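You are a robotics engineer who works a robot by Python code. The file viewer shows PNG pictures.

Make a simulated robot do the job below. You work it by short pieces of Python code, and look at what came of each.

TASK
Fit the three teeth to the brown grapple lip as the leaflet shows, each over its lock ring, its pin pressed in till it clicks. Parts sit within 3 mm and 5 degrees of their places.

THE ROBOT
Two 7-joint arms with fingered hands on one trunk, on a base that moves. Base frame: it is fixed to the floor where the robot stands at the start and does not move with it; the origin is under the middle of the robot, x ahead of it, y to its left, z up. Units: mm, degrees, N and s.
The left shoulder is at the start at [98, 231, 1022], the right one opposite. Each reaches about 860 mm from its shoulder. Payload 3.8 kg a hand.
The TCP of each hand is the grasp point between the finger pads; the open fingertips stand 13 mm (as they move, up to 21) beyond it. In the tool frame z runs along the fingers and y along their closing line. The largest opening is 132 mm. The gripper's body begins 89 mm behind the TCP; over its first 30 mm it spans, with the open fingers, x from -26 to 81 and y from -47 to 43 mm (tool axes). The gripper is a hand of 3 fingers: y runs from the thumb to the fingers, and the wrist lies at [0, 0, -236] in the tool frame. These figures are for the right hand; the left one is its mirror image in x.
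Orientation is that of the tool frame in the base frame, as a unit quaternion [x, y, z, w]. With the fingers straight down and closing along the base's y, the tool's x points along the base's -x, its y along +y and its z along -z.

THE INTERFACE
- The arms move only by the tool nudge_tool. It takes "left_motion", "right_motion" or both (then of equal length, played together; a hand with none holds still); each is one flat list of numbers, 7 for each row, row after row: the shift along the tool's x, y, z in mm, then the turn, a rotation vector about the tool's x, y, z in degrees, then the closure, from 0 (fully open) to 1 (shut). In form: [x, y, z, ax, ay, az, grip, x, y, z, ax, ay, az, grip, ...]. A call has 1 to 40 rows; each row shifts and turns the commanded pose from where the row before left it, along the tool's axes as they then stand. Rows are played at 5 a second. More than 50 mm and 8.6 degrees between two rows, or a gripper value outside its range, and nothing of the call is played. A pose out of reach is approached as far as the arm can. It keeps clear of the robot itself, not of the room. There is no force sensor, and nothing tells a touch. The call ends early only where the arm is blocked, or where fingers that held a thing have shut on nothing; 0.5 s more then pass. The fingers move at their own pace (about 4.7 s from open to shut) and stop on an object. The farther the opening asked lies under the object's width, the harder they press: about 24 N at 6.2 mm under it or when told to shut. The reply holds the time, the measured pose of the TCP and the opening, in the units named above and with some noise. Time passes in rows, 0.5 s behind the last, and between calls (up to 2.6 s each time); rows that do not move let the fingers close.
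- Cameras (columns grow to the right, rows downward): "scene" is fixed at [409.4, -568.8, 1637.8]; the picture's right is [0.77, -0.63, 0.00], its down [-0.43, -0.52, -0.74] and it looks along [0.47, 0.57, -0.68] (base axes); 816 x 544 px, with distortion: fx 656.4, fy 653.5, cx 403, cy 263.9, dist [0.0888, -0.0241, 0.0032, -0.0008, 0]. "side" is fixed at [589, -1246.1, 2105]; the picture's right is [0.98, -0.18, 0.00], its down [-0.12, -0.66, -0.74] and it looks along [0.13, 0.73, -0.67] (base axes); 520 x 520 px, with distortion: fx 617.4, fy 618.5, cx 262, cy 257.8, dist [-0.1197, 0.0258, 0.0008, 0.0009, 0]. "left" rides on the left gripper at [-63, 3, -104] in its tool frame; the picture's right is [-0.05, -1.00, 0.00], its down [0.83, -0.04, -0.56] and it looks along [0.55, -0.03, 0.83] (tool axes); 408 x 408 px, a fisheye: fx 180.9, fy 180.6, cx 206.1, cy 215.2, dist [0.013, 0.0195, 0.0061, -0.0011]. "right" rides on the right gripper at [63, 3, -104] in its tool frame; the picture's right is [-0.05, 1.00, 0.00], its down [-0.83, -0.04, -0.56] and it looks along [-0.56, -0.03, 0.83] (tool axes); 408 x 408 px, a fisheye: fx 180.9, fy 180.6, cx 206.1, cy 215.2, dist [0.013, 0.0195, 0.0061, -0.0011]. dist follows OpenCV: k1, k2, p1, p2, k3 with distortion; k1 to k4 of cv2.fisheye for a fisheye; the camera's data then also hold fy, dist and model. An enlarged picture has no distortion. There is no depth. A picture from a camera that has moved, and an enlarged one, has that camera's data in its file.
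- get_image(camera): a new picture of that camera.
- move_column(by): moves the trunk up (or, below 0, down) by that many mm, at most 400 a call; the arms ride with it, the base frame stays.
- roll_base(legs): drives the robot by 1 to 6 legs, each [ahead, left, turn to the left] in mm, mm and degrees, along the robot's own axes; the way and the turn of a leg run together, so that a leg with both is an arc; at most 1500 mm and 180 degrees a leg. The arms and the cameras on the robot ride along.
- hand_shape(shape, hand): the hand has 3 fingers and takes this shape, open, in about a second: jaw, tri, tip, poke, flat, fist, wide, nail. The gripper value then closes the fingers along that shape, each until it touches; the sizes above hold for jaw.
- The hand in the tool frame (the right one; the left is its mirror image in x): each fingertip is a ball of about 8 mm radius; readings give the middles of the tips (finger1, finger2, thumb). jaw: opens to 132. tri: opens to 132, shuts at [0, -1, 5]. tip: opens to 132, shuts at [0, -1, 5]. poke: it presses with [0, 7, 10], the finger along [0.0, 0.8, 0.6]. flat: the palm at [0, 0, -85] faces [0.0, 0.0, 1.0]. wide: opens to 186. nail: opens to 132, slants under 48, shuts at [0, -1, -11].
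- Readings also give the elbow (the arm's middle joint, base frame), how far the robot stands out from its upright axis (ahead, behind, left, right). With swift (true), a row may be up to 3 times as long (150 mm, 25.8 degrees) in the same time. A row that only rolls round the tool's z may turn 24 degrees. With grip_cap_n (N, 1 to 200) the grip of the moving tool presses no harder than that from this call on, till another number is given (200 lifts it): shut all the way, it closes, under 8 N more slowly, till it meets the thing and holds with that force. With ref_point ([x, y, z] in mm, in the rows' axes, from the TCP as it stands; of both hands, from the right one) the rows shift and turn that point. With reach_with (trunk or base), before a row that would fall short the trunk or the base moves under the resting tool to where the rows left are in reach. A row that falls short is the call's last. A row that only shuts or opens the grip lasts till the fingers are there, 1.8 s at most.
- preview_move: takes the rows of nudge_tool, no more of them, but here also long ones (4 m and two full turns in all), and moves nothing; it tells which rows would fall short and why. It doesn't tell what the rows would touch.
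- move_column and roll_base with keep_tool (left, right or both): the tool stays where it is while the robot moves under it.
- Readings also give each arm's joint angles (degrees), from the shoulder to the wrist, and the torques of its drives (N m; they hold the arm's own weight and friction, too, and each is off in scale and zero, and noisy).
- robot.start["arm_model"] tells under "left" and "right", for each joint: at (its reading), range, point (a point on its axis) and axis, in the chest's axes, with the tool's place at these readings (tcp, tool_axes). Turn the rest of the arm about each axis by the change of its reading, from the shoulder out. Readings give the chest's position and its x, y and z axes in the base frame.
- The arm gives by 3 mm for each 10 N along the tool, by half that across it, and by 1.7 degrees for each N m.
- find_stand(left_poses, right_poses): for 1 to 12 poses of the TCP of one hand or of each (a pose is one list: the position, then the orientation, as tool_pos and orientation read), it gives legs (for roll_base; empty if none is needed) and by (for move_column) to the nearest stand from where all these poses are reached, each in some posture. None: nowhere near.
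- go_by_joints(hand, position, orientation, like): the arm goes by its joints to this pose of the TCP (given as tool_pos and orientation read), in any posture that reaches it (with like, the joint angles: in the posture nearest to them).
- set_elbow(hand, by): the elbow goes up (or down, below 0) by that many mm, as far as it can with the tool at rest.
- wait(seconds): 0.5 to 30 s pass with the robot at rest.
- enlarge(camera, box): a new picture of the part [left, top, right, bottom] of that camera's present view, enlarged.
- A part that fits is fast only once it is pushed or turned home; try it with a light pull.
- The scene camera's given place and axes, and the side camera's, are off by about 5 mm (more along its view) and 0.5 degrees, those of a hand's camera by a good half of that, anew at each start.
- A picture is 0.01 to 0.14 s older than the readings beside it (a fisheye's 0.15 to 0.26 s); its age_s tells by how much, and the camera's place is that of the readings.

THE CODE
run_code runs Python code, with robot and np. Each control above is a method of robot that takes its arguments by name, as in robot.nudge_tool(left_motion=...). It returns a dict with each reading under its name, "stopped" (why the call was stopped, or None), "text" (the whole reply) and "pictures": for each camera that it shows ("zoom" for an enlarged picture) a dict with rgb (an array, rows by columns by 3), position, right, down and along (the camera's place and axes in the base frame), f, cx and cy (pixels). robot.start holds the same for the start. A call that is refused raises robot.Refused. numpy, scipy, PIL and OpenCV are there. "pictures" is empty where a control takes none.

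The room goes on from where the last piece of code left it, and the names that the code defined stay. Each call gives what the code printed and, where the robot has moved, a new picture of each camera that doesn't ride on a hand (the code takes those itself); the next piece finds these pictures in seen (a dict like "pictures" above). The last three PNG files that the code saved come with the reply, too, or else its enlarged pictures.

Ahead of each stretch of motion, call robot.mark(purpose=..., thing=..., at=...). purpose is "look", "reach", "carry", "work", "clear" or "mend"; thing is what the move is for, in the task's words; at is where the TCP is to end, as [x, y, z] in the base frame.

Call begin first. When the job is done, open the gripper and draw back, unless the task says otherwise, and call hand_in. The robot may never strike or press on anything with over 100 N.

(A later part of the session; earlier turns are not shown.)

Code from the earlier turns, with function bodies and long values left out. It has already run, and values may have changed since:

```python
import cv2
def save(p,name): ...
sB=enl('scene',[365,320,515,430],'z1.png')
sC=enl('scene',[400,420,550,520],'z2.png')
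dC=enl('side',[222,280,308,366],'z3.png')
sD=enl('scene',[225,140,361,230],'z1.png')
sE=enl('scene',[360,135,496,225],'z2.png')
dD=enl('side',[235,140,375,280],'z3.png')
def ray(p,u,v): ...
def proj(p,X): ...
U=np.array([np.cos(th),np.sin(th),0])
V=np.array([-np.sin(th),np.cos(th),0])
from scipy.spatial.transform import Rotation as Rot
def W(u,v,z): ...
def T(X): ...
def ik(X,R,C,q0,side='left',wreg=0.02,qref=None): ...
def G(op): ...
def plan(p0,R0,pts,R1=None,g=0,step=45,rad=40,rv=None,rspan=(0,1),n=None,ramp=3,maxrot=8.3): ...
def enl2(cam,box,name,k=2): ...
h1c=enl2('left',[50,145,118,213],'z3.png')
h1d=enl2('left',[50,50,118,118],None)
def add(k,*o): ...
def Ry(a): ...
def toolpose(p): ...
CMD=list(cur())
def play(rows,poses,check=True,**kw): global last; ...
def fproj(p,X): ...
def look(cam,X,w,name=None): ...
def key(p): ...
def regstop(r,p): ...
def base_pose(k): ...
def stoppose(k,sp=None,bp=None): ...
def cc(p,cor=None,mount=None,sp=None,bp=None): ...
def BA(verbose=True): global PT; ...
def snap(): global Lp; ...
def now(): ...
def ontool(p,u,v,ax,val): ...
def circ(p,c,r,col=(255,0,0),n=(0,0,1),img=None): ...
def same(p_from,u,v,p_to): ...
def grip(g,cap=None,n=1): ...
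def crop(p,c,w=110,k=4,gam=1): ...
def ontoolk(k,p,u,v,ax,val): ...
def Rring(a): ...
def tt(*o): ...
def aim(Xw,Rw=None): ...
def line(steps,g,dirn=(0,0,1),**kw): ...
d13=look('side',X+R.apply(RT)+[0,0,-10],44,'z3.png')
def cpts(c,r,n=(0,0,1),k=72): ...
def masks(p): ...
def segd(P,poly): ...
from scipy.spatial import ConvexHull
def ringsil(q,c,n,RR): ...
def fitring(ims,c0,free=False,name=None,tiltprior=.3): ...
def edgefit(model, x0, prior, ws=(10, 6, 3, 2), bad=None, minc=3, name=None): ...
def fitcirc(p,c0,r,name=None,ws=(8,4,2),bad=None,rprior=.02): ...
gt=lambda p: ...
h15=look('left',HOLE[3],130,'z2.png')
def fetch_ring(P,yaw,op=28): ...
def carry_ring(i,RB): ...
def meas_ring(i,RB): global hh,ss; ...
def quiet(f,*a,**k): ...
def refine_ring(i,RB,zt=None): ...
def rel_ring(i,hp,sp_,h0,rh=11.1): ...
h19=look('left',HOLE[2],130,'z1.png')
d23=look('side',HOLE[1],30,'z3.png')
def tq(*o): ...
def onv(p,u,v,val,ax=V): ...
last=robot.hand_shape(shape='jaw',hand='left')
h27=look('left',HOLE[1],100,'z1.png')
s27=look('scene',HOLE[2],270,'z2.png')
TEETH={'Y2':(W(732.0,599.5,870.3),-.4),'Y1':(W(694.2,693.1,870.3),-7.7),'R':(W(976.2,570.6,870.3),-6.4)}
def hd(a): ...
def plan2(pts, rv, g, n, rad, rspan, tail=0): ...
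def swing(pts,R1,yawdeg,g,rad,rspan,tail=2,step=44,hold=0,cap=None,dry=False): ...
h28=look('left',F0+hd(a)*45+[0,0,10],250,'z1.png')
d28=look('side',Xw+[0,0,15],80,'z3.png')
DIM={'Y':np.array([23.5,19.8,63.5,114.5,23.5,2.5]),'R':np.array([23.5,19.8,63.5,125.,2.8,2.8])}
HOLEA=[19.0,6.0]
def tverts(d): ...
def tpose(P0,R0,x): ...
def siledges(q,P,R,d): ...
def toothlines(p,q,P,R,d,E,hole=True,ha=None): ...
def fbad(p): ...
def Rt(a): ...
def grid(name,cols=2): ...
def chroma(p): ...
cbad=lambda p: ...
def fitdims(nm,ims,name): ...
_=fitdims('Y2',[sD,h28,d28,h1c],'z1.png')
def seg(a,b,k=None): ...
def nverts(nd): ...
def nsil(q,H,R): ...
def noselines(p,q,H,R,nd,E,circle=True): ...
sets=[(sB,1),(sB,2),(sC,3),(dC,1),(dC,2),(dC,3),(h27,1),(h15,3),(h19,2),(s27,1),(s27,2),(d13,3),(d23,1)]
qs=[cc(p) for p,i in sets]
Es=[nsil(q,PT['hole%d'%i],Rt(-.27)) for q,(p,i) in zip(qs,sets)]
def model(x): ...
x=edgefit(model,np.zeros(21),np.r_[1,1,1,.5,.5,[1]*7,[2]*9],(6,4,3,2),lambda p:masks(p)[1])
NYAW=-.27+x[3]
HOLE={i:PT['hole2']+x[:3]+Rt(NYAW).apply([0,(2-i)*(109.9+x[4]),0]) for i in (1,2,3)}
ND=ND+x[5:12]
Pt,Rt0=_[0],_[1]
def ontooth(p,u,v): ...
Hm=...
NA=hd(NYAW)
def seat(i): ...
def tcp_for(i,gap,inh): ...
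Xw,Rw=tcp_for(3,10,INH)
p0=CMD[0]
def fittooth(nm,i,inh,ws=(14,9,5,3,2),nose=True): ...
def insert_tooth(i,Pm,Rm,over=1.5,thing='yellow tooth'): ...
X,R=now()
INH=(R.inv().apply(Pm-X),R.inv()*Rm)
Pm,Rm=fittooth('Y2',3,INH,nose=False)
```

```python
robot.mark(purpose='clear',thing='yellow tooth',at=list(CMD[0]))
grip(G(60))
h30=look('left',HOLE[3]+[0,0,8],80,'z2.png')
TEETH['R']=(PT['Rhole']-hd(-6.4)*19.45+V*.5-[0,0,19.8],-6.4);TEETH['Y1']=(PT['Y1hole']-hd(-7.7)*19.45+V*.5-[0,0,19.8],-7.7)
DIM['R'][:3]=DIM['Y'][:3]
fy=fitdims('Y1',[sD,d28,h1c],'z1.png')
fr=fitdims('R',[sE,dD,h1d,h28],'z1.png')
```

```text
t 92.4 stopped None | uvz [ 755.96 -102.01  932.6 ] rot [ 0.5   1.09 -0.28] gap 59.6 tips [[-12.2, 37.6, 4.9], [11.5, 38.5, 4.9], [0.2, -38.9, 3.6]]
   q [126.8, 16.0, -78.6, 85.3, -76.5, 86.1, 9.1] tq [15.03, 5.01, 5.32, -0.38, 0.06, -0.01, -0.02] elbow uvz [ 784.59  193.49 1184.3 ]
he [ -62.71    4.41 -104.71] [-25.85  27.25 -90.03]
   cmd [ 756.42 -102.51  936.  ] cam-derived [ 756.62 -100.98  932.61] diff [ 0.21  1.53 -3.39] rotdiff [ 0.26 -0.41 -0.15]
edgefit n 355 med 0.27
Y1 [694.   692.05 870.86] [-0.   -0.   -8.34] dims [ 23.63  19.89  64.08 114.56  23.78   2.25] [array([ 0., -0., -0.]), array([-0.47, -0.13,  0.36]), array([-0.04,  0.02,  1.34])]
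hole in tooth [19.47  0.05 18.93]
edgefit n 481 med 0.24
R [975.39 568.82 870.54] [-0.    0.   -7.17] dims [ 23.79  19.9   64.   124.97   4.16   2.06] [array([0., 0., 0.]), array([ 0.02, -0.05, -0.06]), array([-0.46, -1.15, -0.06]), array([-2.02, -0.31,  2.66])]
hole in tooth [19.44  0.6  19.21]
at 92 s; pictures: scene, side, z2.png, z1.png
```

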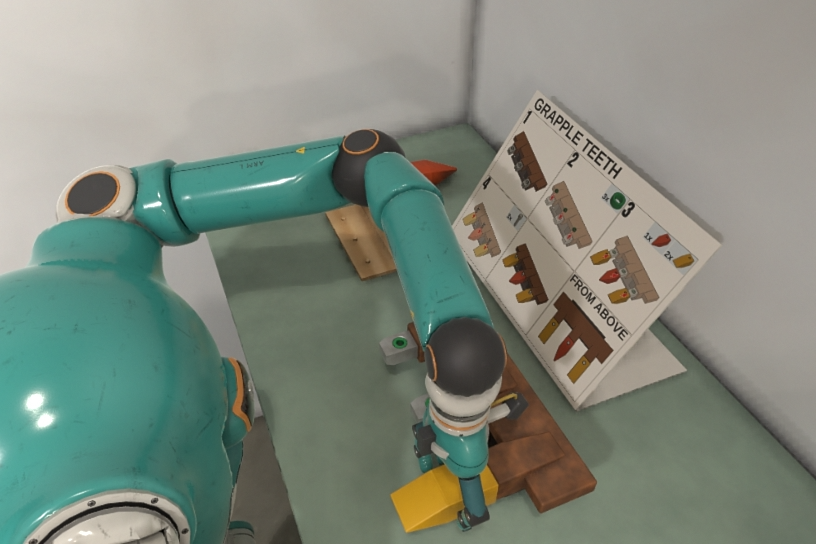

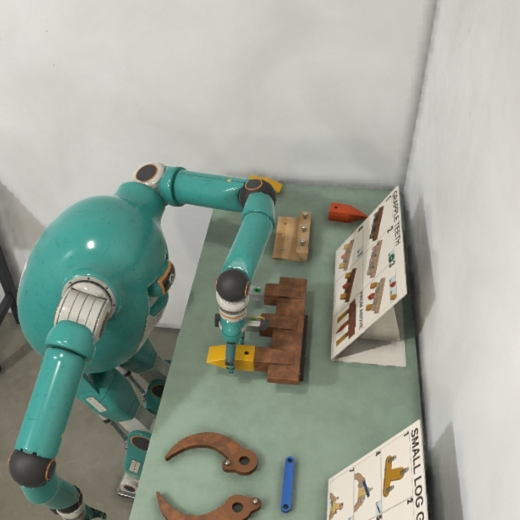

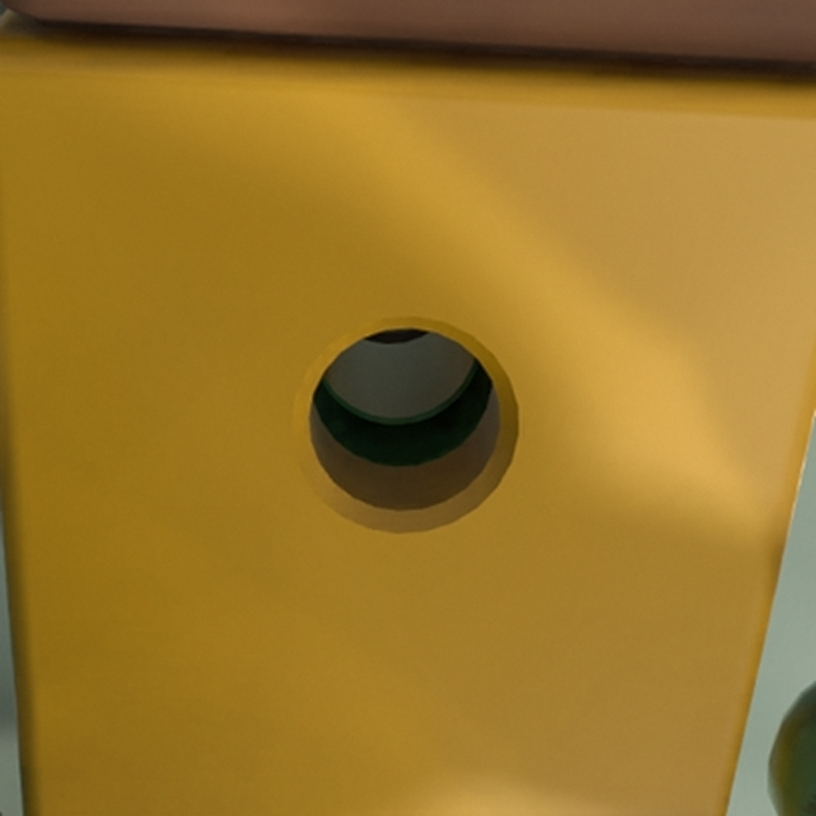

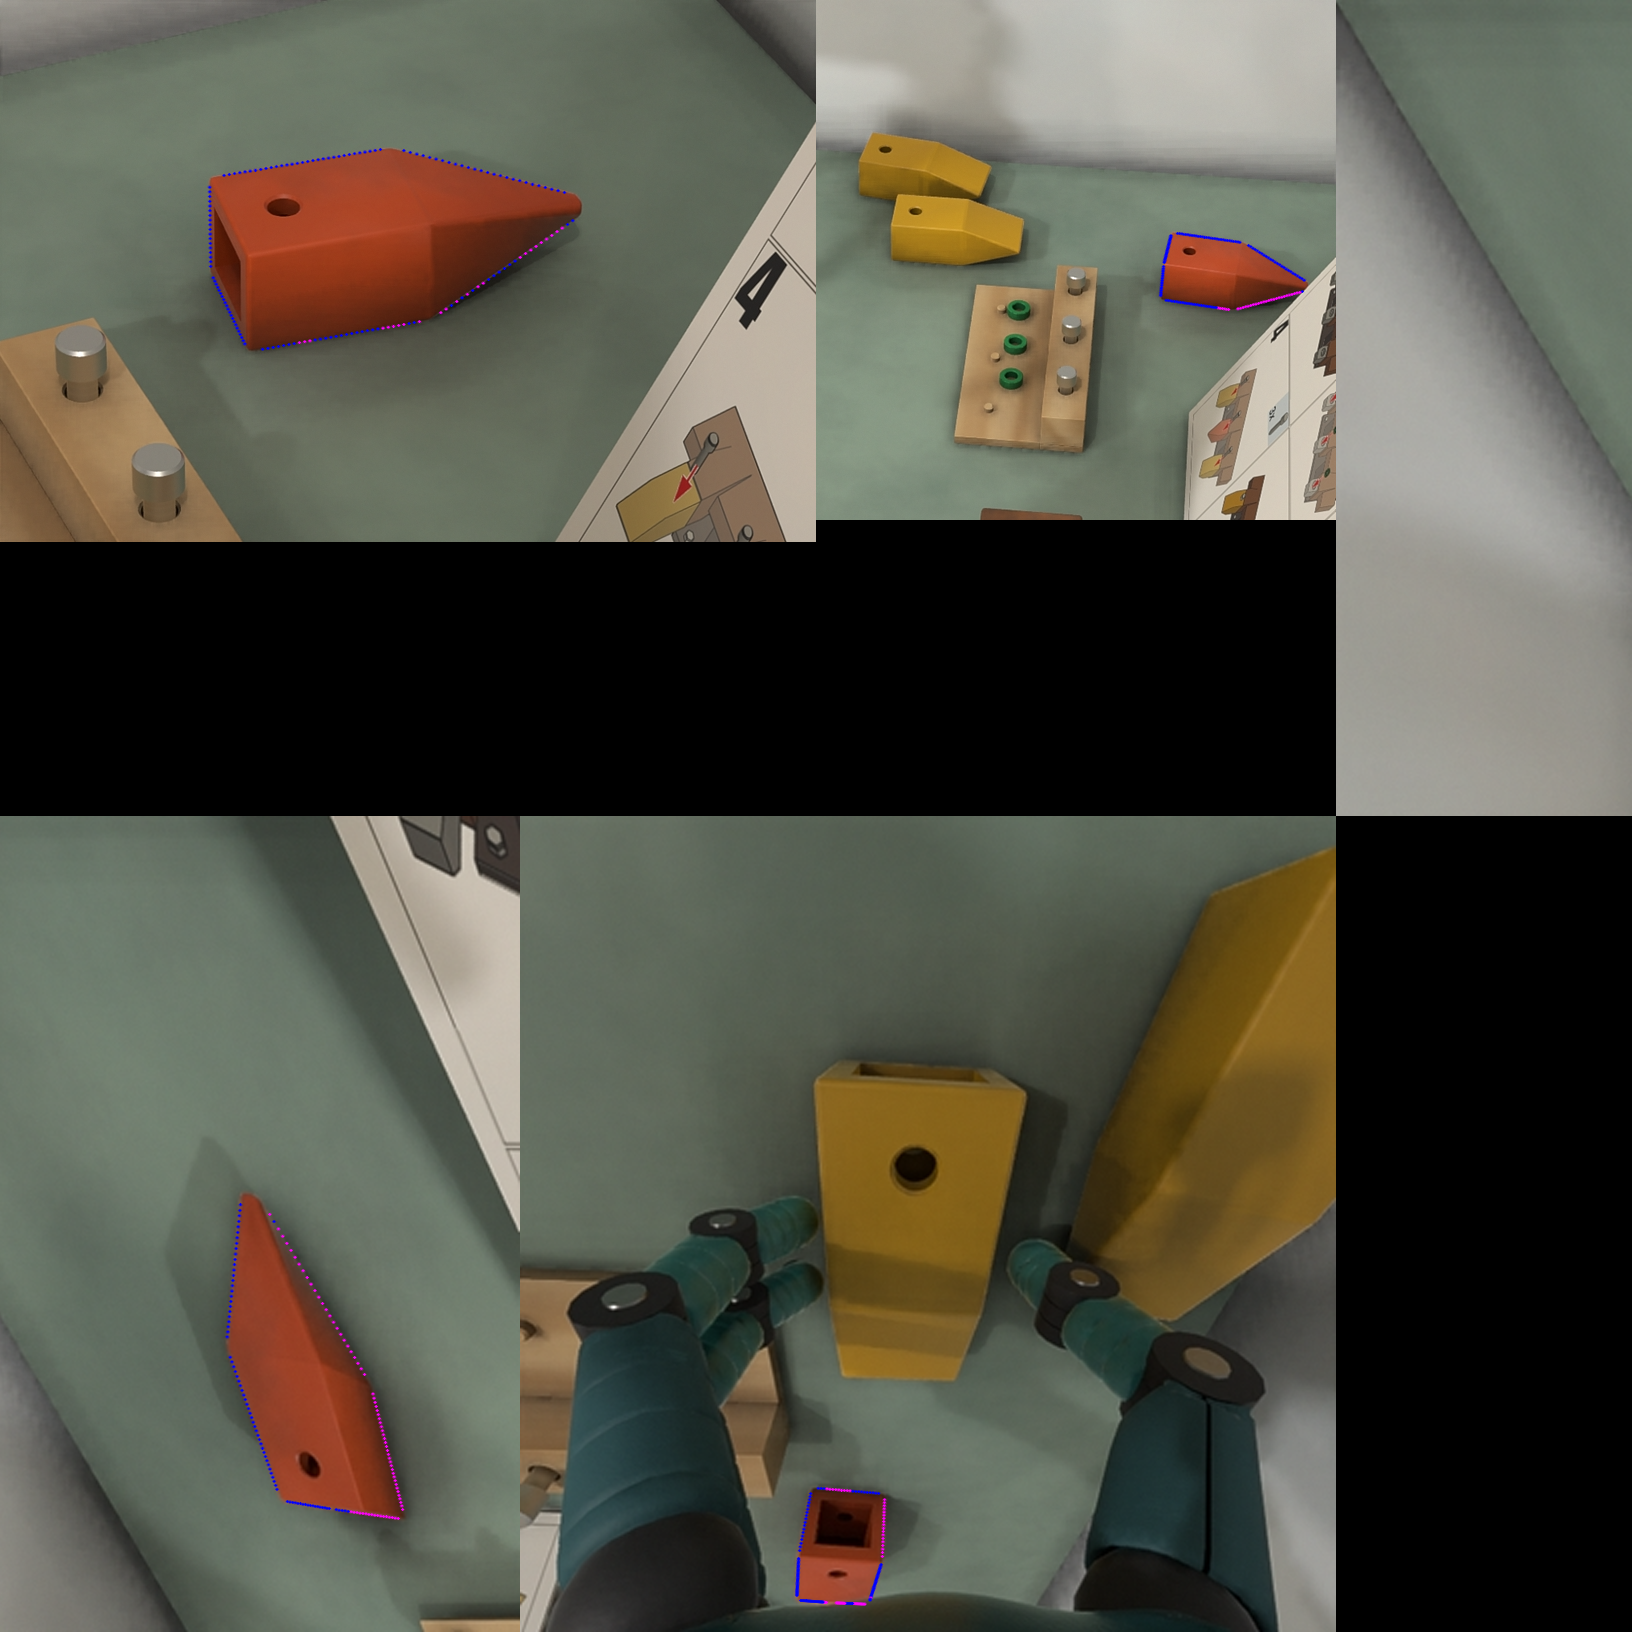

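```python
DIM['R']=np.array([24,19.8,64,125,4.1,2.1]);TEETH['R']=(fr[0],-7.17);TEETH['Y1']=(fy[0],-8.34)
F0,a=TEETH['R'];Xw=F0+hd(a)*47+hd(a+90)*.3;Xw[2]=878.5;p0=CMD[0]
robot.mark(purpose='reach',thing='red tooth',at=list(Xw))
swing([[p0[0],p0[1],1005],[Xw[0],Xw[1],985],Xw],Ry(180+a),173,G(60),[40,60],(.05,.88),hold=0)
h31=look('left',F0+hd(a)*45+[0,0,10],220,'z1.png');s31=look('scene',Xw+[0,0,15],150,'z2.png')
```

```text
rows 29
t 98.7 stopped None | uvz [1023.14  564.86  879.3 ] rot [ -0.2   -0.15 172.63] gap 60.2 tips [[-12.2, 37.6, 4.9], [11.5, 38.5, 4.9], [0.2, -38.9, 3.6]]
   q [104.8, 73.5, -93.4, 45.5, -70.3, 81.8, 79.4] tq [14.55, 5.39, 3.5, -1.45, 0.12, -0.07, -0.09] elbow uvz [ 729.43  521.88 1147.9 ]
he [ -64.06    3.78 -103.91] [-25.88  27.14 -90.01]
   cmd [1022.06  563.25  878.5 ] cam-derived [1021.05  564.55  878.49] diff [-1.01  1.3  -0.01] rotdiff [ 0.05 -0.02 -0.26]
at 99 s; pictures: scene, side, z1.png, z2.png
```

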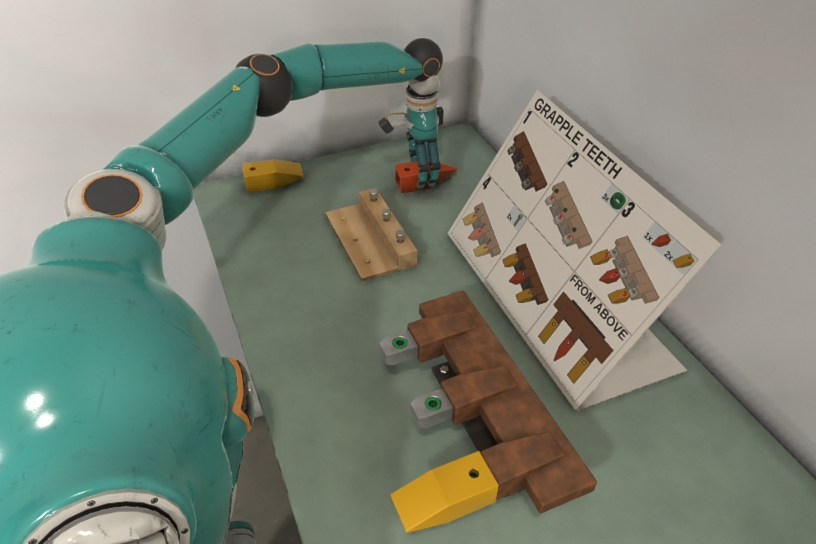

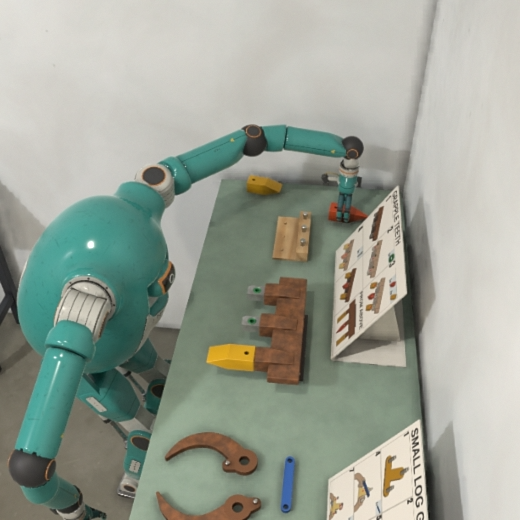

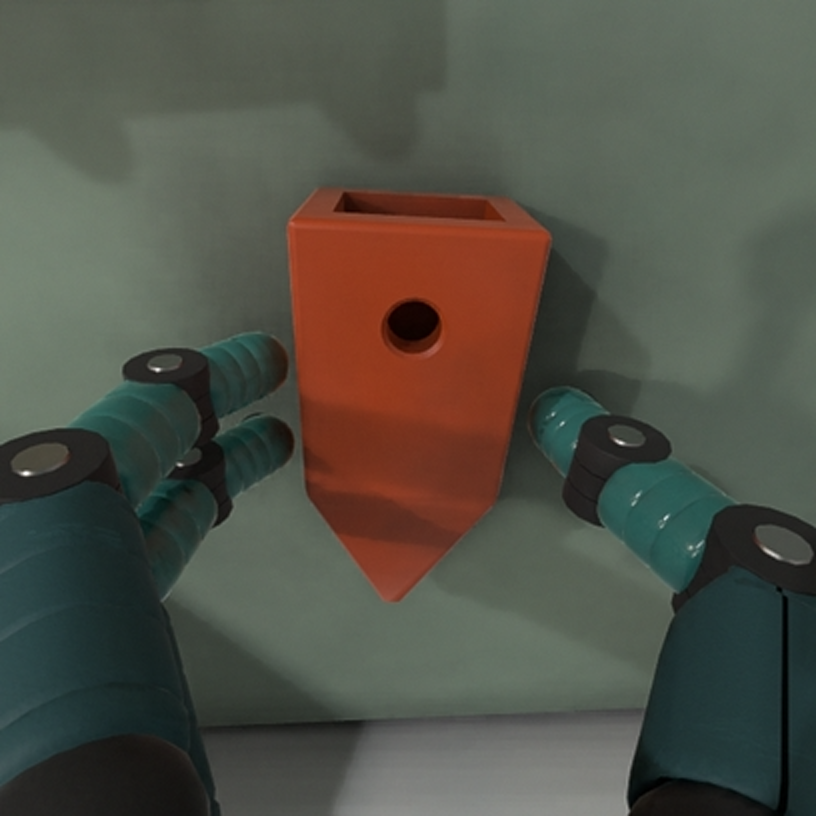

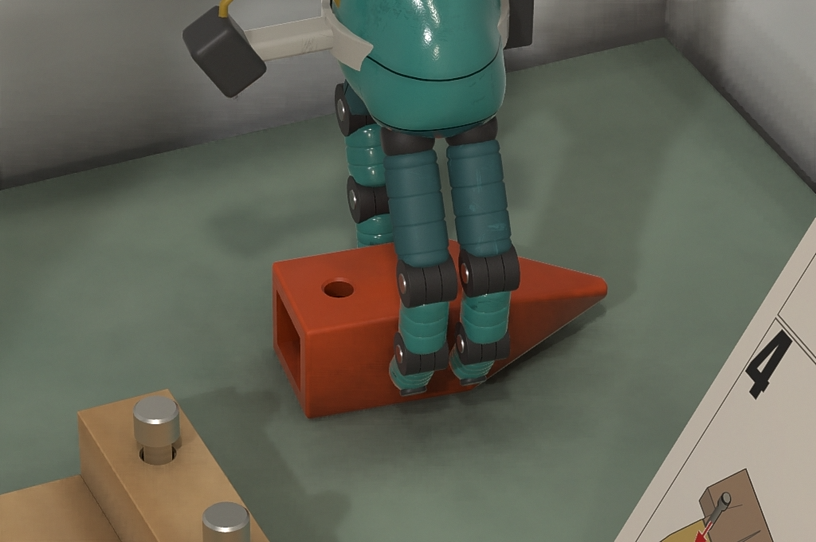

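```python
hp=ontool(h31,412,328,2,-9.2);print(hp,'face at',hp[0]-19.45)
if -50.5<hp[0]-19.45<-44:
    grip(1)
    INH=(np.array([hp[0]-19.45,1.8,9.0]),Ry(180+a).inv()*Rt(a))
    if 41<last['left_finger_gap']<46:
        Xw,Rw=tcp_for(2,10,INH);Xw=Xw+W(0,-.7,1);p0=CMD[0]
        robot.mark(purpose='carry',thing='red tooth',at=list(Xw))
        swing([[p0[0],p0[1],995],[Xw[0],Xw[1],1005],Xw],Rw,-173,1,[70,50],(.08,.92),hold=2)
        Pm,Rm=fittooth('R',2,INH)
```

```text
[-28.01   1.88  -9.2 ] face at -47.45895667904719
t 100.0 stopped None | uvz [1023.26  564.47  878.8 ] rot [ -0.02  -0.17 172.63] gap 43.1 tips [[-12.2, 31.2, 5.0], [12.0, 30.8, 5.2], [-0.1, -27.7, 4.6]]
   q [104.7, 73.5, -93.4, 45.5, -70.2, 81.8, 79.4] tq [14.8, 6.07, 3.39, -2.29, -0.22, -0.06, -0.09] elbow uvz [ 729.43  521.88 1147.9 ]
he [ -64.35    3.64 -103.78] [-26.    27.19 -89.99]
   cmd [1022.06  563.25  878.5 ] cam-derived [1021.14  564.23  878.  ] diff [-0.92  0.97 -0.5 ] rotdiff [-0.    0.01 -0.28]
rows 31
t 106.3 stopped None | uvz [705.    10.58 933.6 ] rot [ 0.23 -0.03 -0.28] gap 42.9 tips [[-11.8, 29.8, 4.7], [12.7, 29.9, 4.9], [0.2, -28.9, 4.0]]
   q [126.0, 33.3, -79.6, 117.1, -76.7, 81.4, 23.1] tq [17.22, 5.95, 8.13, -1.29, 0.17, 0.01, -0.05] elbow uvz [ 794.52  289.4  1210.7 ]
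he [ -62.29    2.41 -106.83] [-25.86  27.28 -89.96]
   cmd [705.01   7.93 935.57] cam-derived [705.06   9.6  935.77] diff [0.05 1.67 0.2 ] rotdiff [ 0.2  -0.03 -0.06]
edgefit n 381 med 0.42
face-seat [-54.91   0.05   0.64] rot err (roll,pitch,yaw) [ 1.8  -2.03 -0.36] cam shift [-0.14 -0.99 -1.44] in hand [-47.98   0.51   8.67]
at 106 s; pictures: scene, side, z1.png, z2.png, z3.png
```

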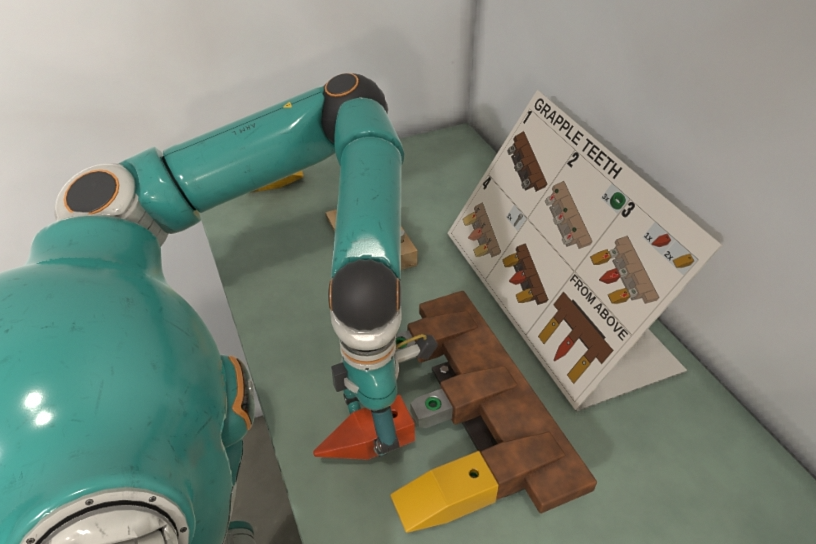

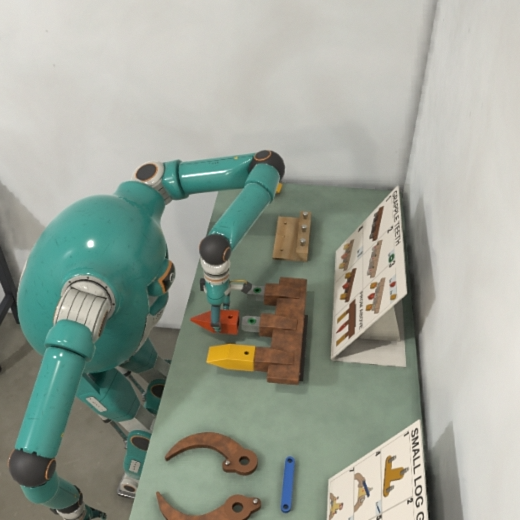

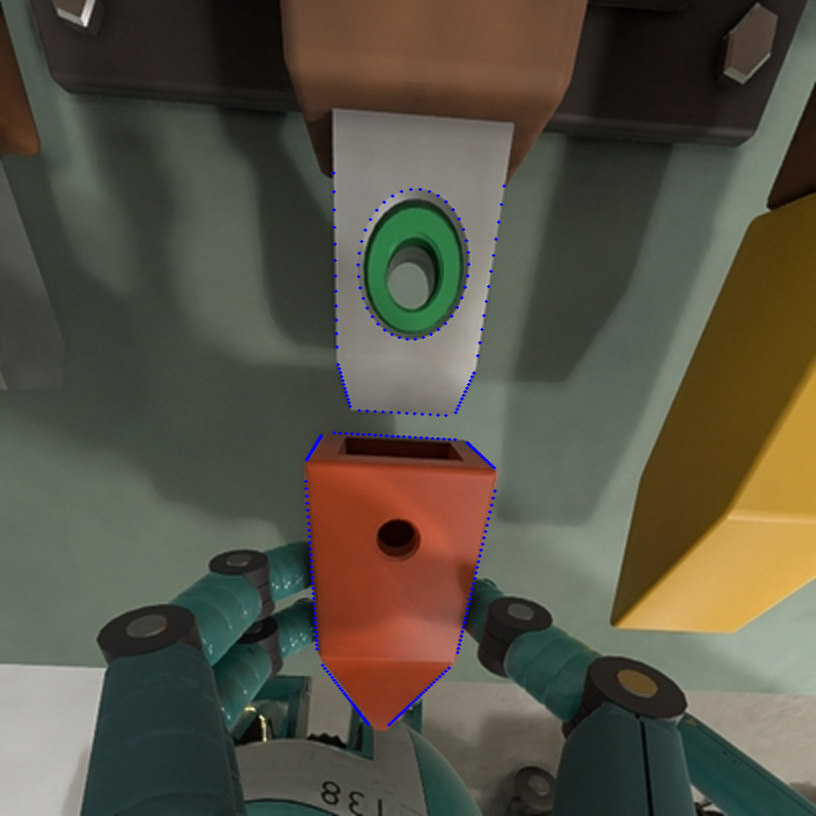

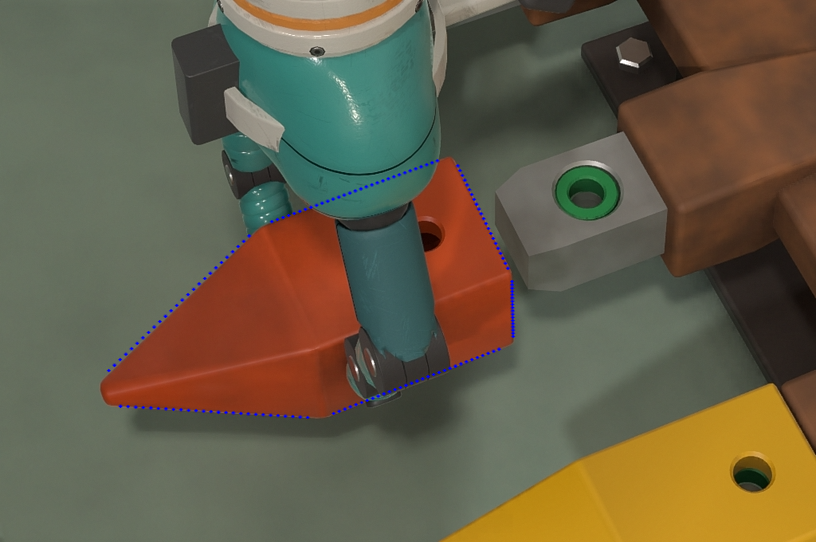

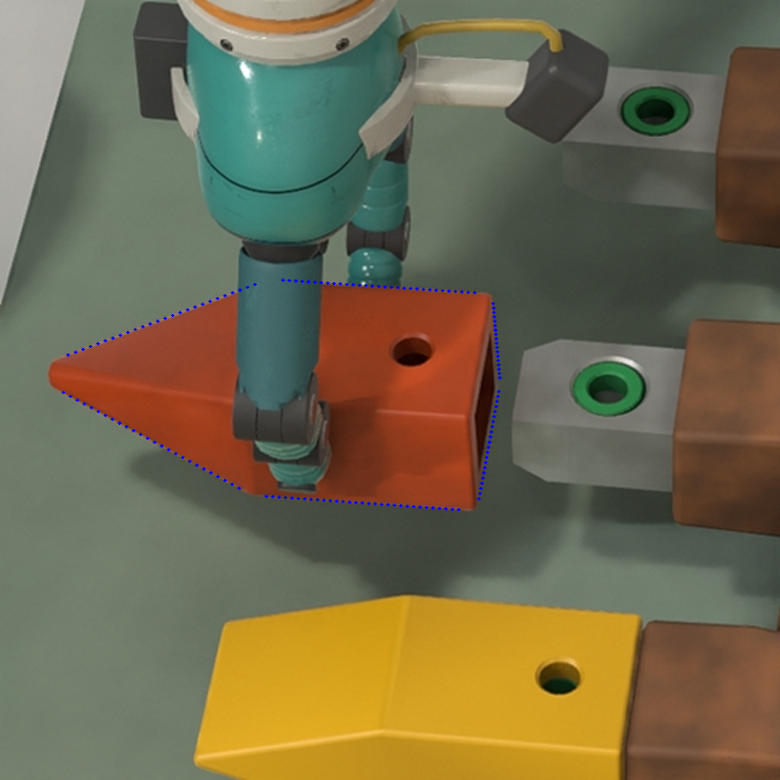

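```python
X,R=now();INH=(R.inv().apply(Pm-X),R.inv()*Rm)
insert_tooth(2,Pm,Rot.from_rotvec(-NA*np.radians(.6))*Rm,thing='red tooth')
Pm,Rm=fittooth('R',2,INH,nose=False)
```

```text
t 109.0 stopped None | uvz [760.74   8.54 935.8 ] rot [-0.47  2.38 -0.28] gap 42.8 tips [[-11.8, 29.8, 4.7], [12.7, 29.9, 4.9], [0.2, -28.9, 4.0]]
   q [122.6, 36.1, -79.2, 108.0, -76.0, 82.9, 10.9] tq [19.07, 5.86, 8.96, -2.61, -0.39, -0.21, -0.08] elbow uvz [ 800.26  308.5  1194.1 ]
he [ -60.75    4.18 -104.76] [-25.91  27.36 -90.05]
   cmd [761.75   7.5  936.64] cam-derived [759.19   9.24 936.02] diff [-2.57  1.73 -0.62] rotdiff [ 0.1   0.16 -0.31]
edgefit n 318 med 0.27
face-seat [ 0.89 -0.1   0.  ] rot err (roll,pitch,yaw) [-0.68  0.58  0.09] cam shift [1.69 0.1  0.36] in hand [-49.36   1.25   8.43]
at 109 s; pictures: scene, side, z1.png, z2.png, z3.png
```

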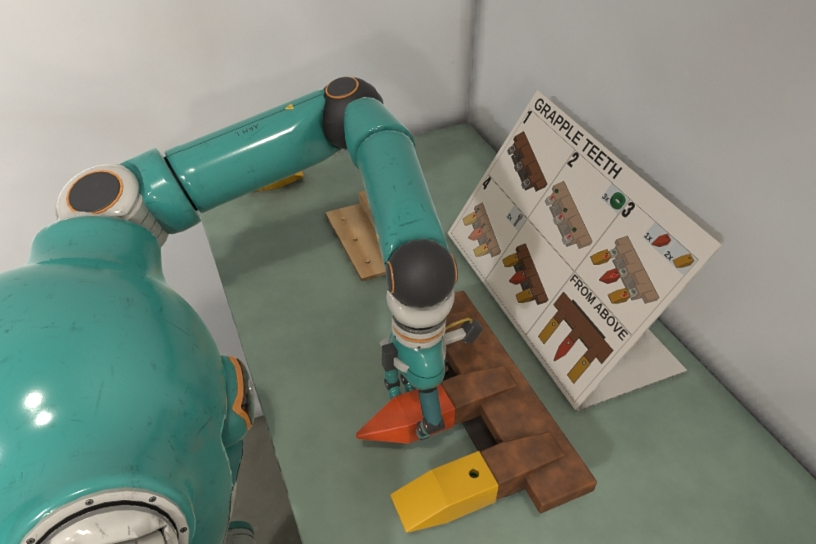

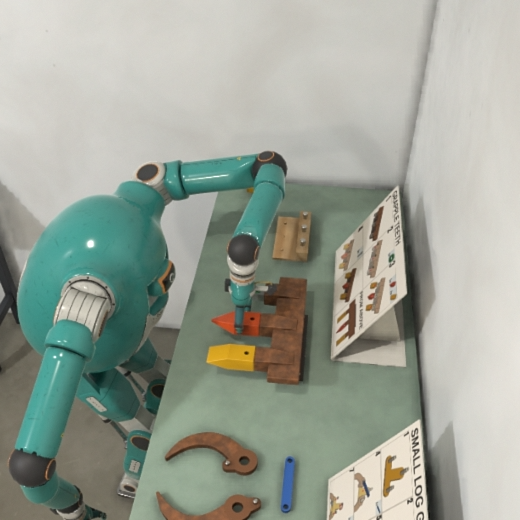

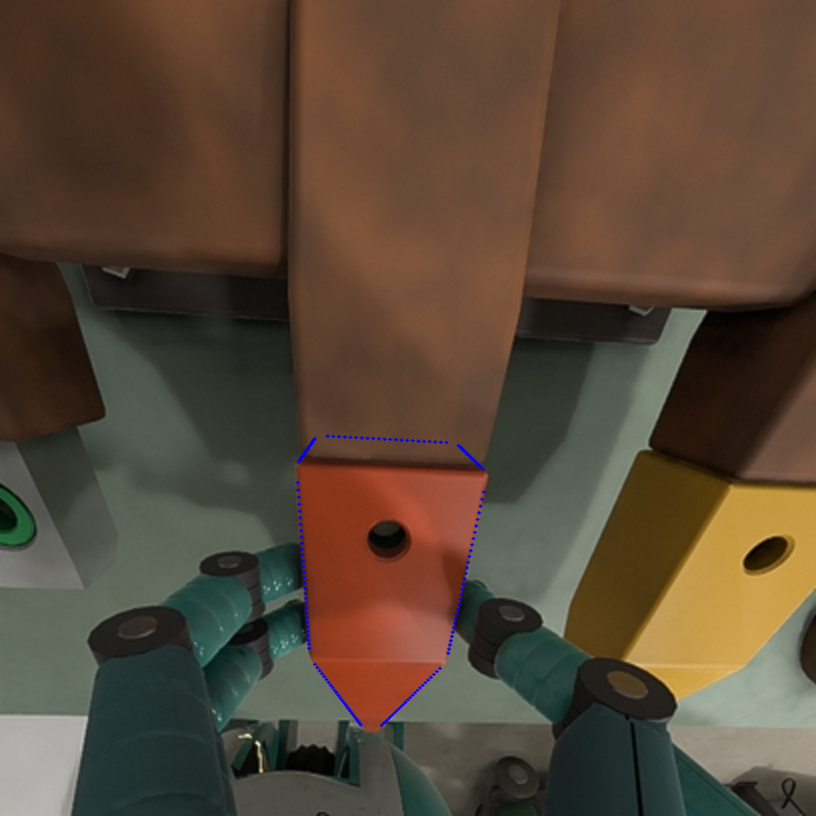

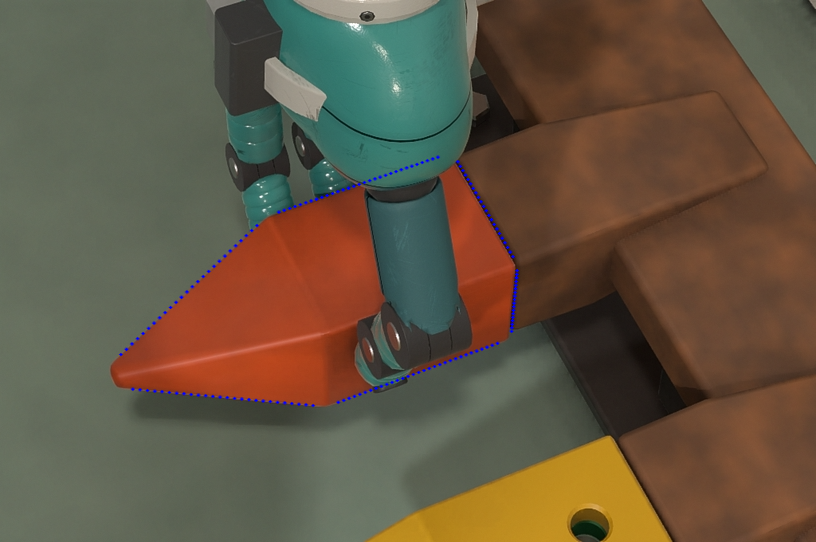

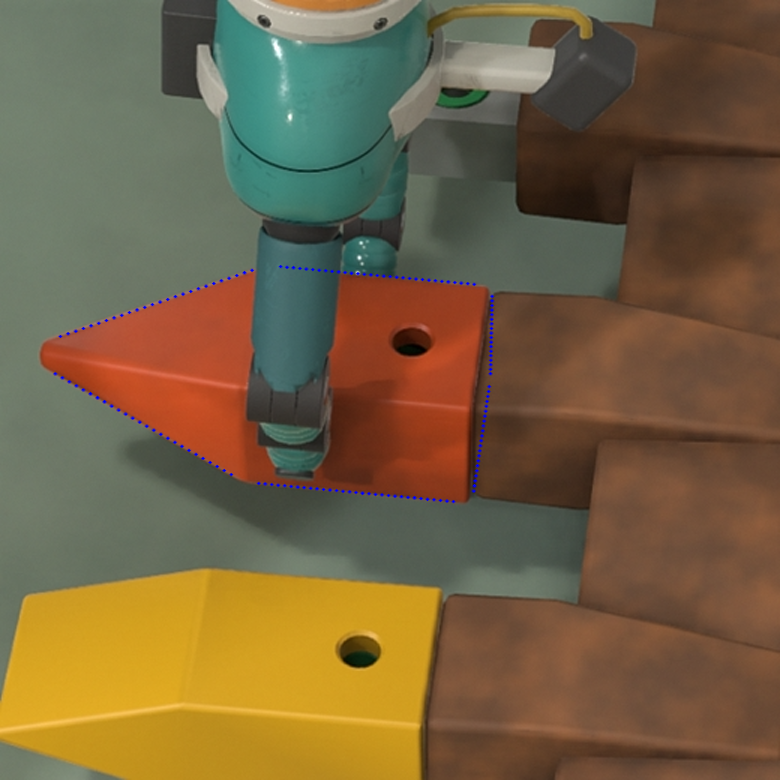

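```python
robot.mark(purpose='clear',thing='red tooth',at=list(CMD[0]))
grip(G(58))
h32=look('left',HOLE[2]+[0,0,8],80,'z1.png')
k=key(h28)
print('mid hub',ontoolk(k,h28,688,546,0,-11),'rim',ontoolk(k,h28,745,570,0,-11),'dist hub',ontoolk(k,h28,564,461,0,-10),ontoolk(k,h28,599,470,0,-10),'prox edge',ontoolk(k,h28,750,740,0,0))
w1=enl2('scene',[400,20,550,120],'z2.png',1);w2=enl2('side',[360,60,470,170],'z3.png',1.5)
C=(np.array(last['chest position']),np.array(last['chest axes']).T);print(C[0])
F0,a=TEETH['Y1']
for tilt in (0,8,12):
  for z in (880,980):
    Xw=F0+hd(a)*53;Xw[2]=z
    q,e,pts=ik(Xw,Ry(180+a)*Rot.from_euler('x',tilt,degrees=True),C,np.array([105.0,120.0,-99.3,107.0,-77.0,71.4,99.3]));print(tilt,z,q,round(e,1),'elbow',T(pts[3]),'wrist',T(pts[5]))
```

```text
t 110.2 stopped None | uvz [760.26   8.39 935.6 ] rot [-0.6   2.29 -0.28] gap 57.4 tips [[-11.5, 37.0, 4.8], [11.8, 37.1, 6.1], [0.6, -38.4, 3.3]]
   q [122.6, 36.2, -79.1, 108.0, -76.0, 82.9, 10.9] tq [14.63, 4.2, 5.33, -0.49, 0.06, -0.04, -0.03] elbow uvz [ 801.84  309.49 1194.5 ]
he [ -62.24    4.58 -105.58] [-25.95  27.32 -90.02]
   cmd [761.75   7.5  936.64] cam-derived [760.21   9.6  936.56] diff [-1.54  2.1  -0.08] rotdiff [ 0.01  0.05 -0.35]
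mid hub [-11.   -56.91 -49.01] rim [-11.   -64.08 -54.91] dist hub [-10.   -44.17 -17.34] [-10.   -52.   -21.04] prox edge [  0.   -52.21 -79.05]
[ 427.6  -46.2 1109.4]
0 880 [ 104.4   124.87 -104.29   96.17  -73.17   70.69   74.11] 0.0 elbow [ 468.88  619.05 1206.59] wrist [ 746.4   684.42 1116.32]
0 980 [108.71 127.57 -90.36  93.21 -73.44  89.59  74.08] 0.0 elbow [ 455.1   617.05 1209.99] wrist [ 746.4   684.42 1216.32]
8 880 [ 102.43  126.42 -101.77  103.87  -83.44   68.49   83.49] 0.0 elbow [ 460.67  617.39 1210.51] wrist [ 741.63  651.89 1114.04]
8 980 [106.96 129.43 -88.03 101.03 -80.68  87.06  80.29] 0.0 elbow [ 444.87  614.89 1213.39] wrist [ 741.63  651.89 1214.03]
12 880 [ 101.51  126.87 -100.9   107.43  -88.76   67.94   88.39] 0.0 elbow [ 458.42  616.71 1212.14] wrist [ 739.28  635.83 1111.18]
12 980 [106.09 130.13 -87.15 104.74 -84.46  86.11  83.53] 0.0 elbow [ 441.05  613.84 1215.06] wrist [ 739.28  635.82 1211.18]
at 110 s; pictures: scene, side, z1.png, z2.png, z3.png
```

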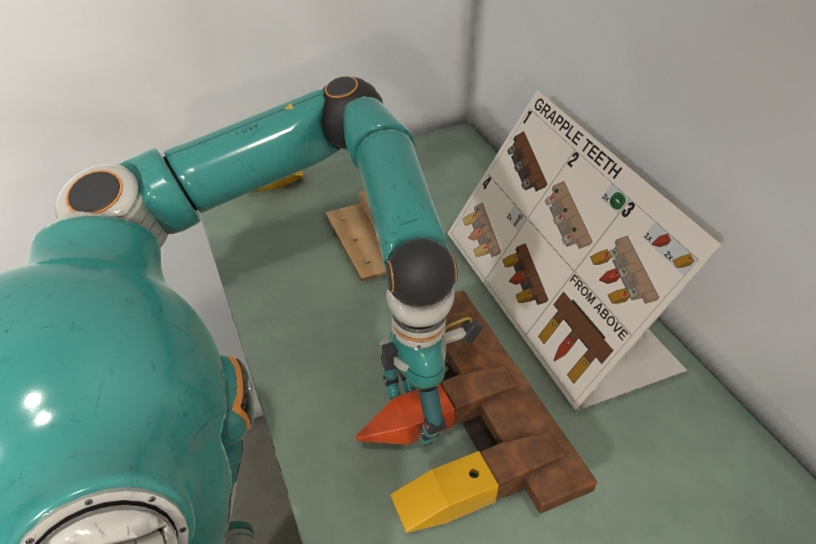

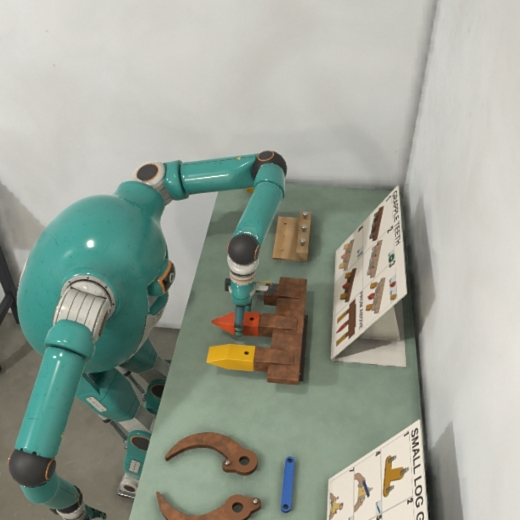

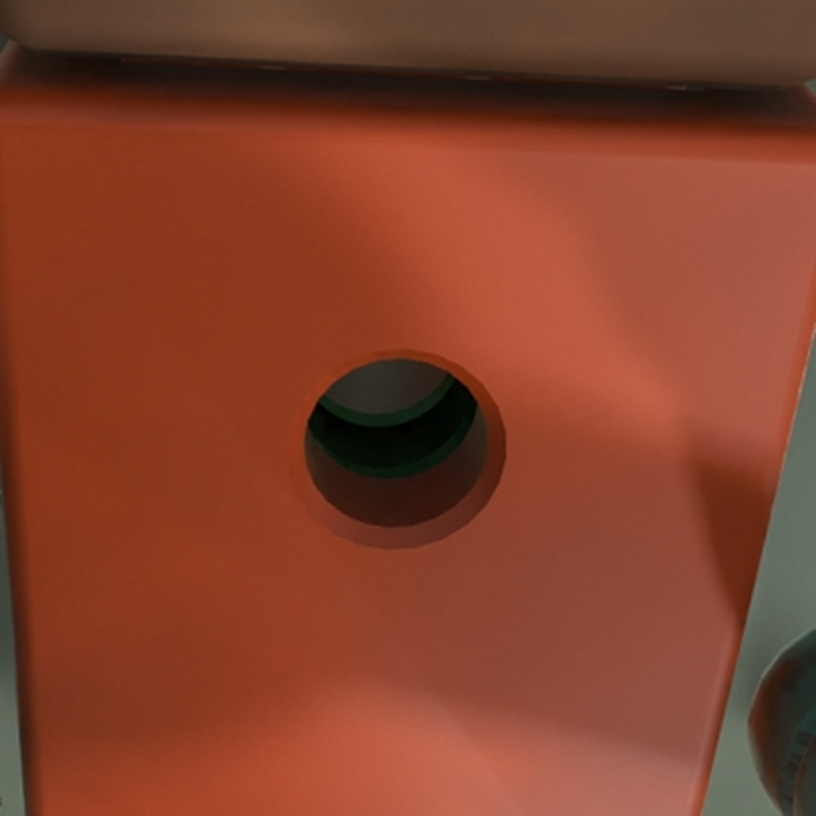

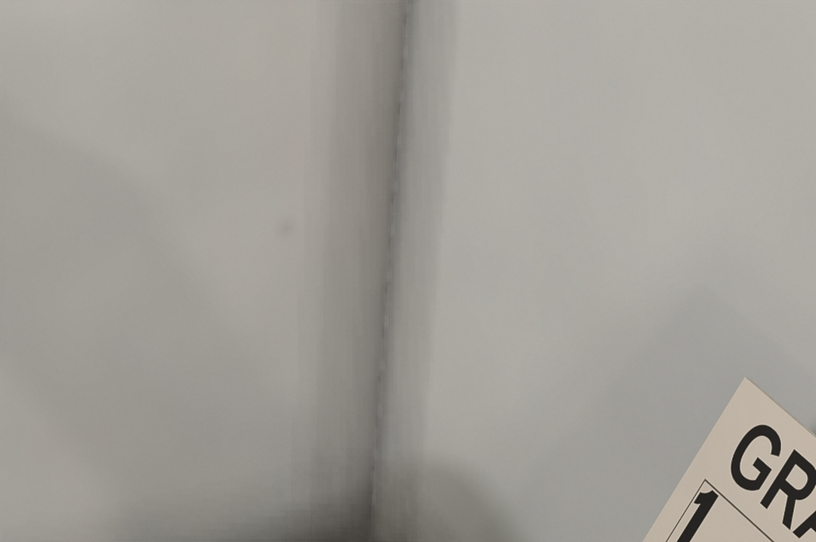

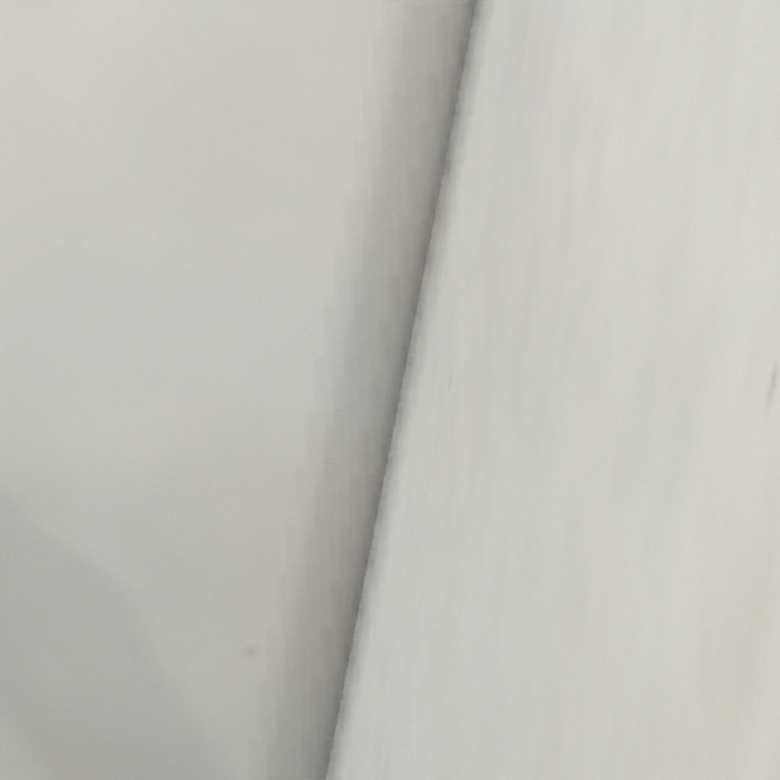

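```python
print(tq((w1,286,228),(w2,249,652)))
o1,d1=ray(cc(w1),390,271);o2,d2=ray(cc(w2),402,390)
s=np.linalg.solve(np.array([d1[:2],-d2[:2]]).T,(o2-o1)[:2]);print('corner',T(o1+d1*s[0]))
```

```text
(array([1183.56,  756.55,  994.72]), [0.01, 0.01])
corner [1231.65  755.76  967.28]
at 110 s; pictures: none, as the robot has not moved
```

```python
HP=np.array([[-88,-20,-104],[-88,25,-104],[11,-70,-49],[-11,-70,-49],[22,67,-49],[-22,67,-49],[55,-25,-130],[55,25,-130],[0,-48,-236],[0,-48,5]])
def maxv(poses,pts=HP): return max(((p+R.apply(pts))@V).max() for p,R in poses)
F0,a=TEETH['Y1'];Rg=Ry(180+a)*Rot.from_euler('x',7,degrees=True);Xw=F0+hd(a)*53-hd(a+90)*1.0;Xw[2]=878;p0=CMD[0]
args=([p0+CMD[1].apply([0,0,-68]),W(Xw@U,Xw@V-8,975),Xw+[0,0,30],Xw],Rg,172,G(58),[40,60,10],(.05,.82))
rows,ps=swing(*args,dry=True,tail=3);print(maxv(ps))
if maxv(ps)<751:
    robot.mark(purpose='reach',thing='yellow tooth',at=list(Xw))
    swing(*args,tail=3)
    h33=look('left',F0+hd(a)*45+[0,0,10],250,'z1.png');s33=look('scene',Xw+[0,0,25],150,'z2.png')
```

```text
rows 31
747.8010775388317
rows 31
t 116.7 stopped None | uvz [747.54 685.24 878.6 ] rot [ -3.88 -10.05 171.32] gap 57.4 tips [[-11.5, 37.0, 4.8], [11.8, 37.1, 6.1], [0.6, -38.4, 3.3]]
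   q [108.1, 127.1, -105.1, 103.2, -83.7, 70.6, 82.4] tq [2.51, 1.98, 5.15, -1.06, -0.07, -0.06, -0.02] elbow uvz [ 462.23  621.49 1198.8 ]
he [ -63.04    2.22 -105.48] [-26.04  27.28 -89.91]
   cmd [746.29 683.37 878.  ] cam-derived [747.04 686.15 879.61] diff [0.75 2.78 1.61] rotdiff [ 0.04 -0.18 -0.16]
at 117 s; pictures: scene, side, z1.png, z2.png
```

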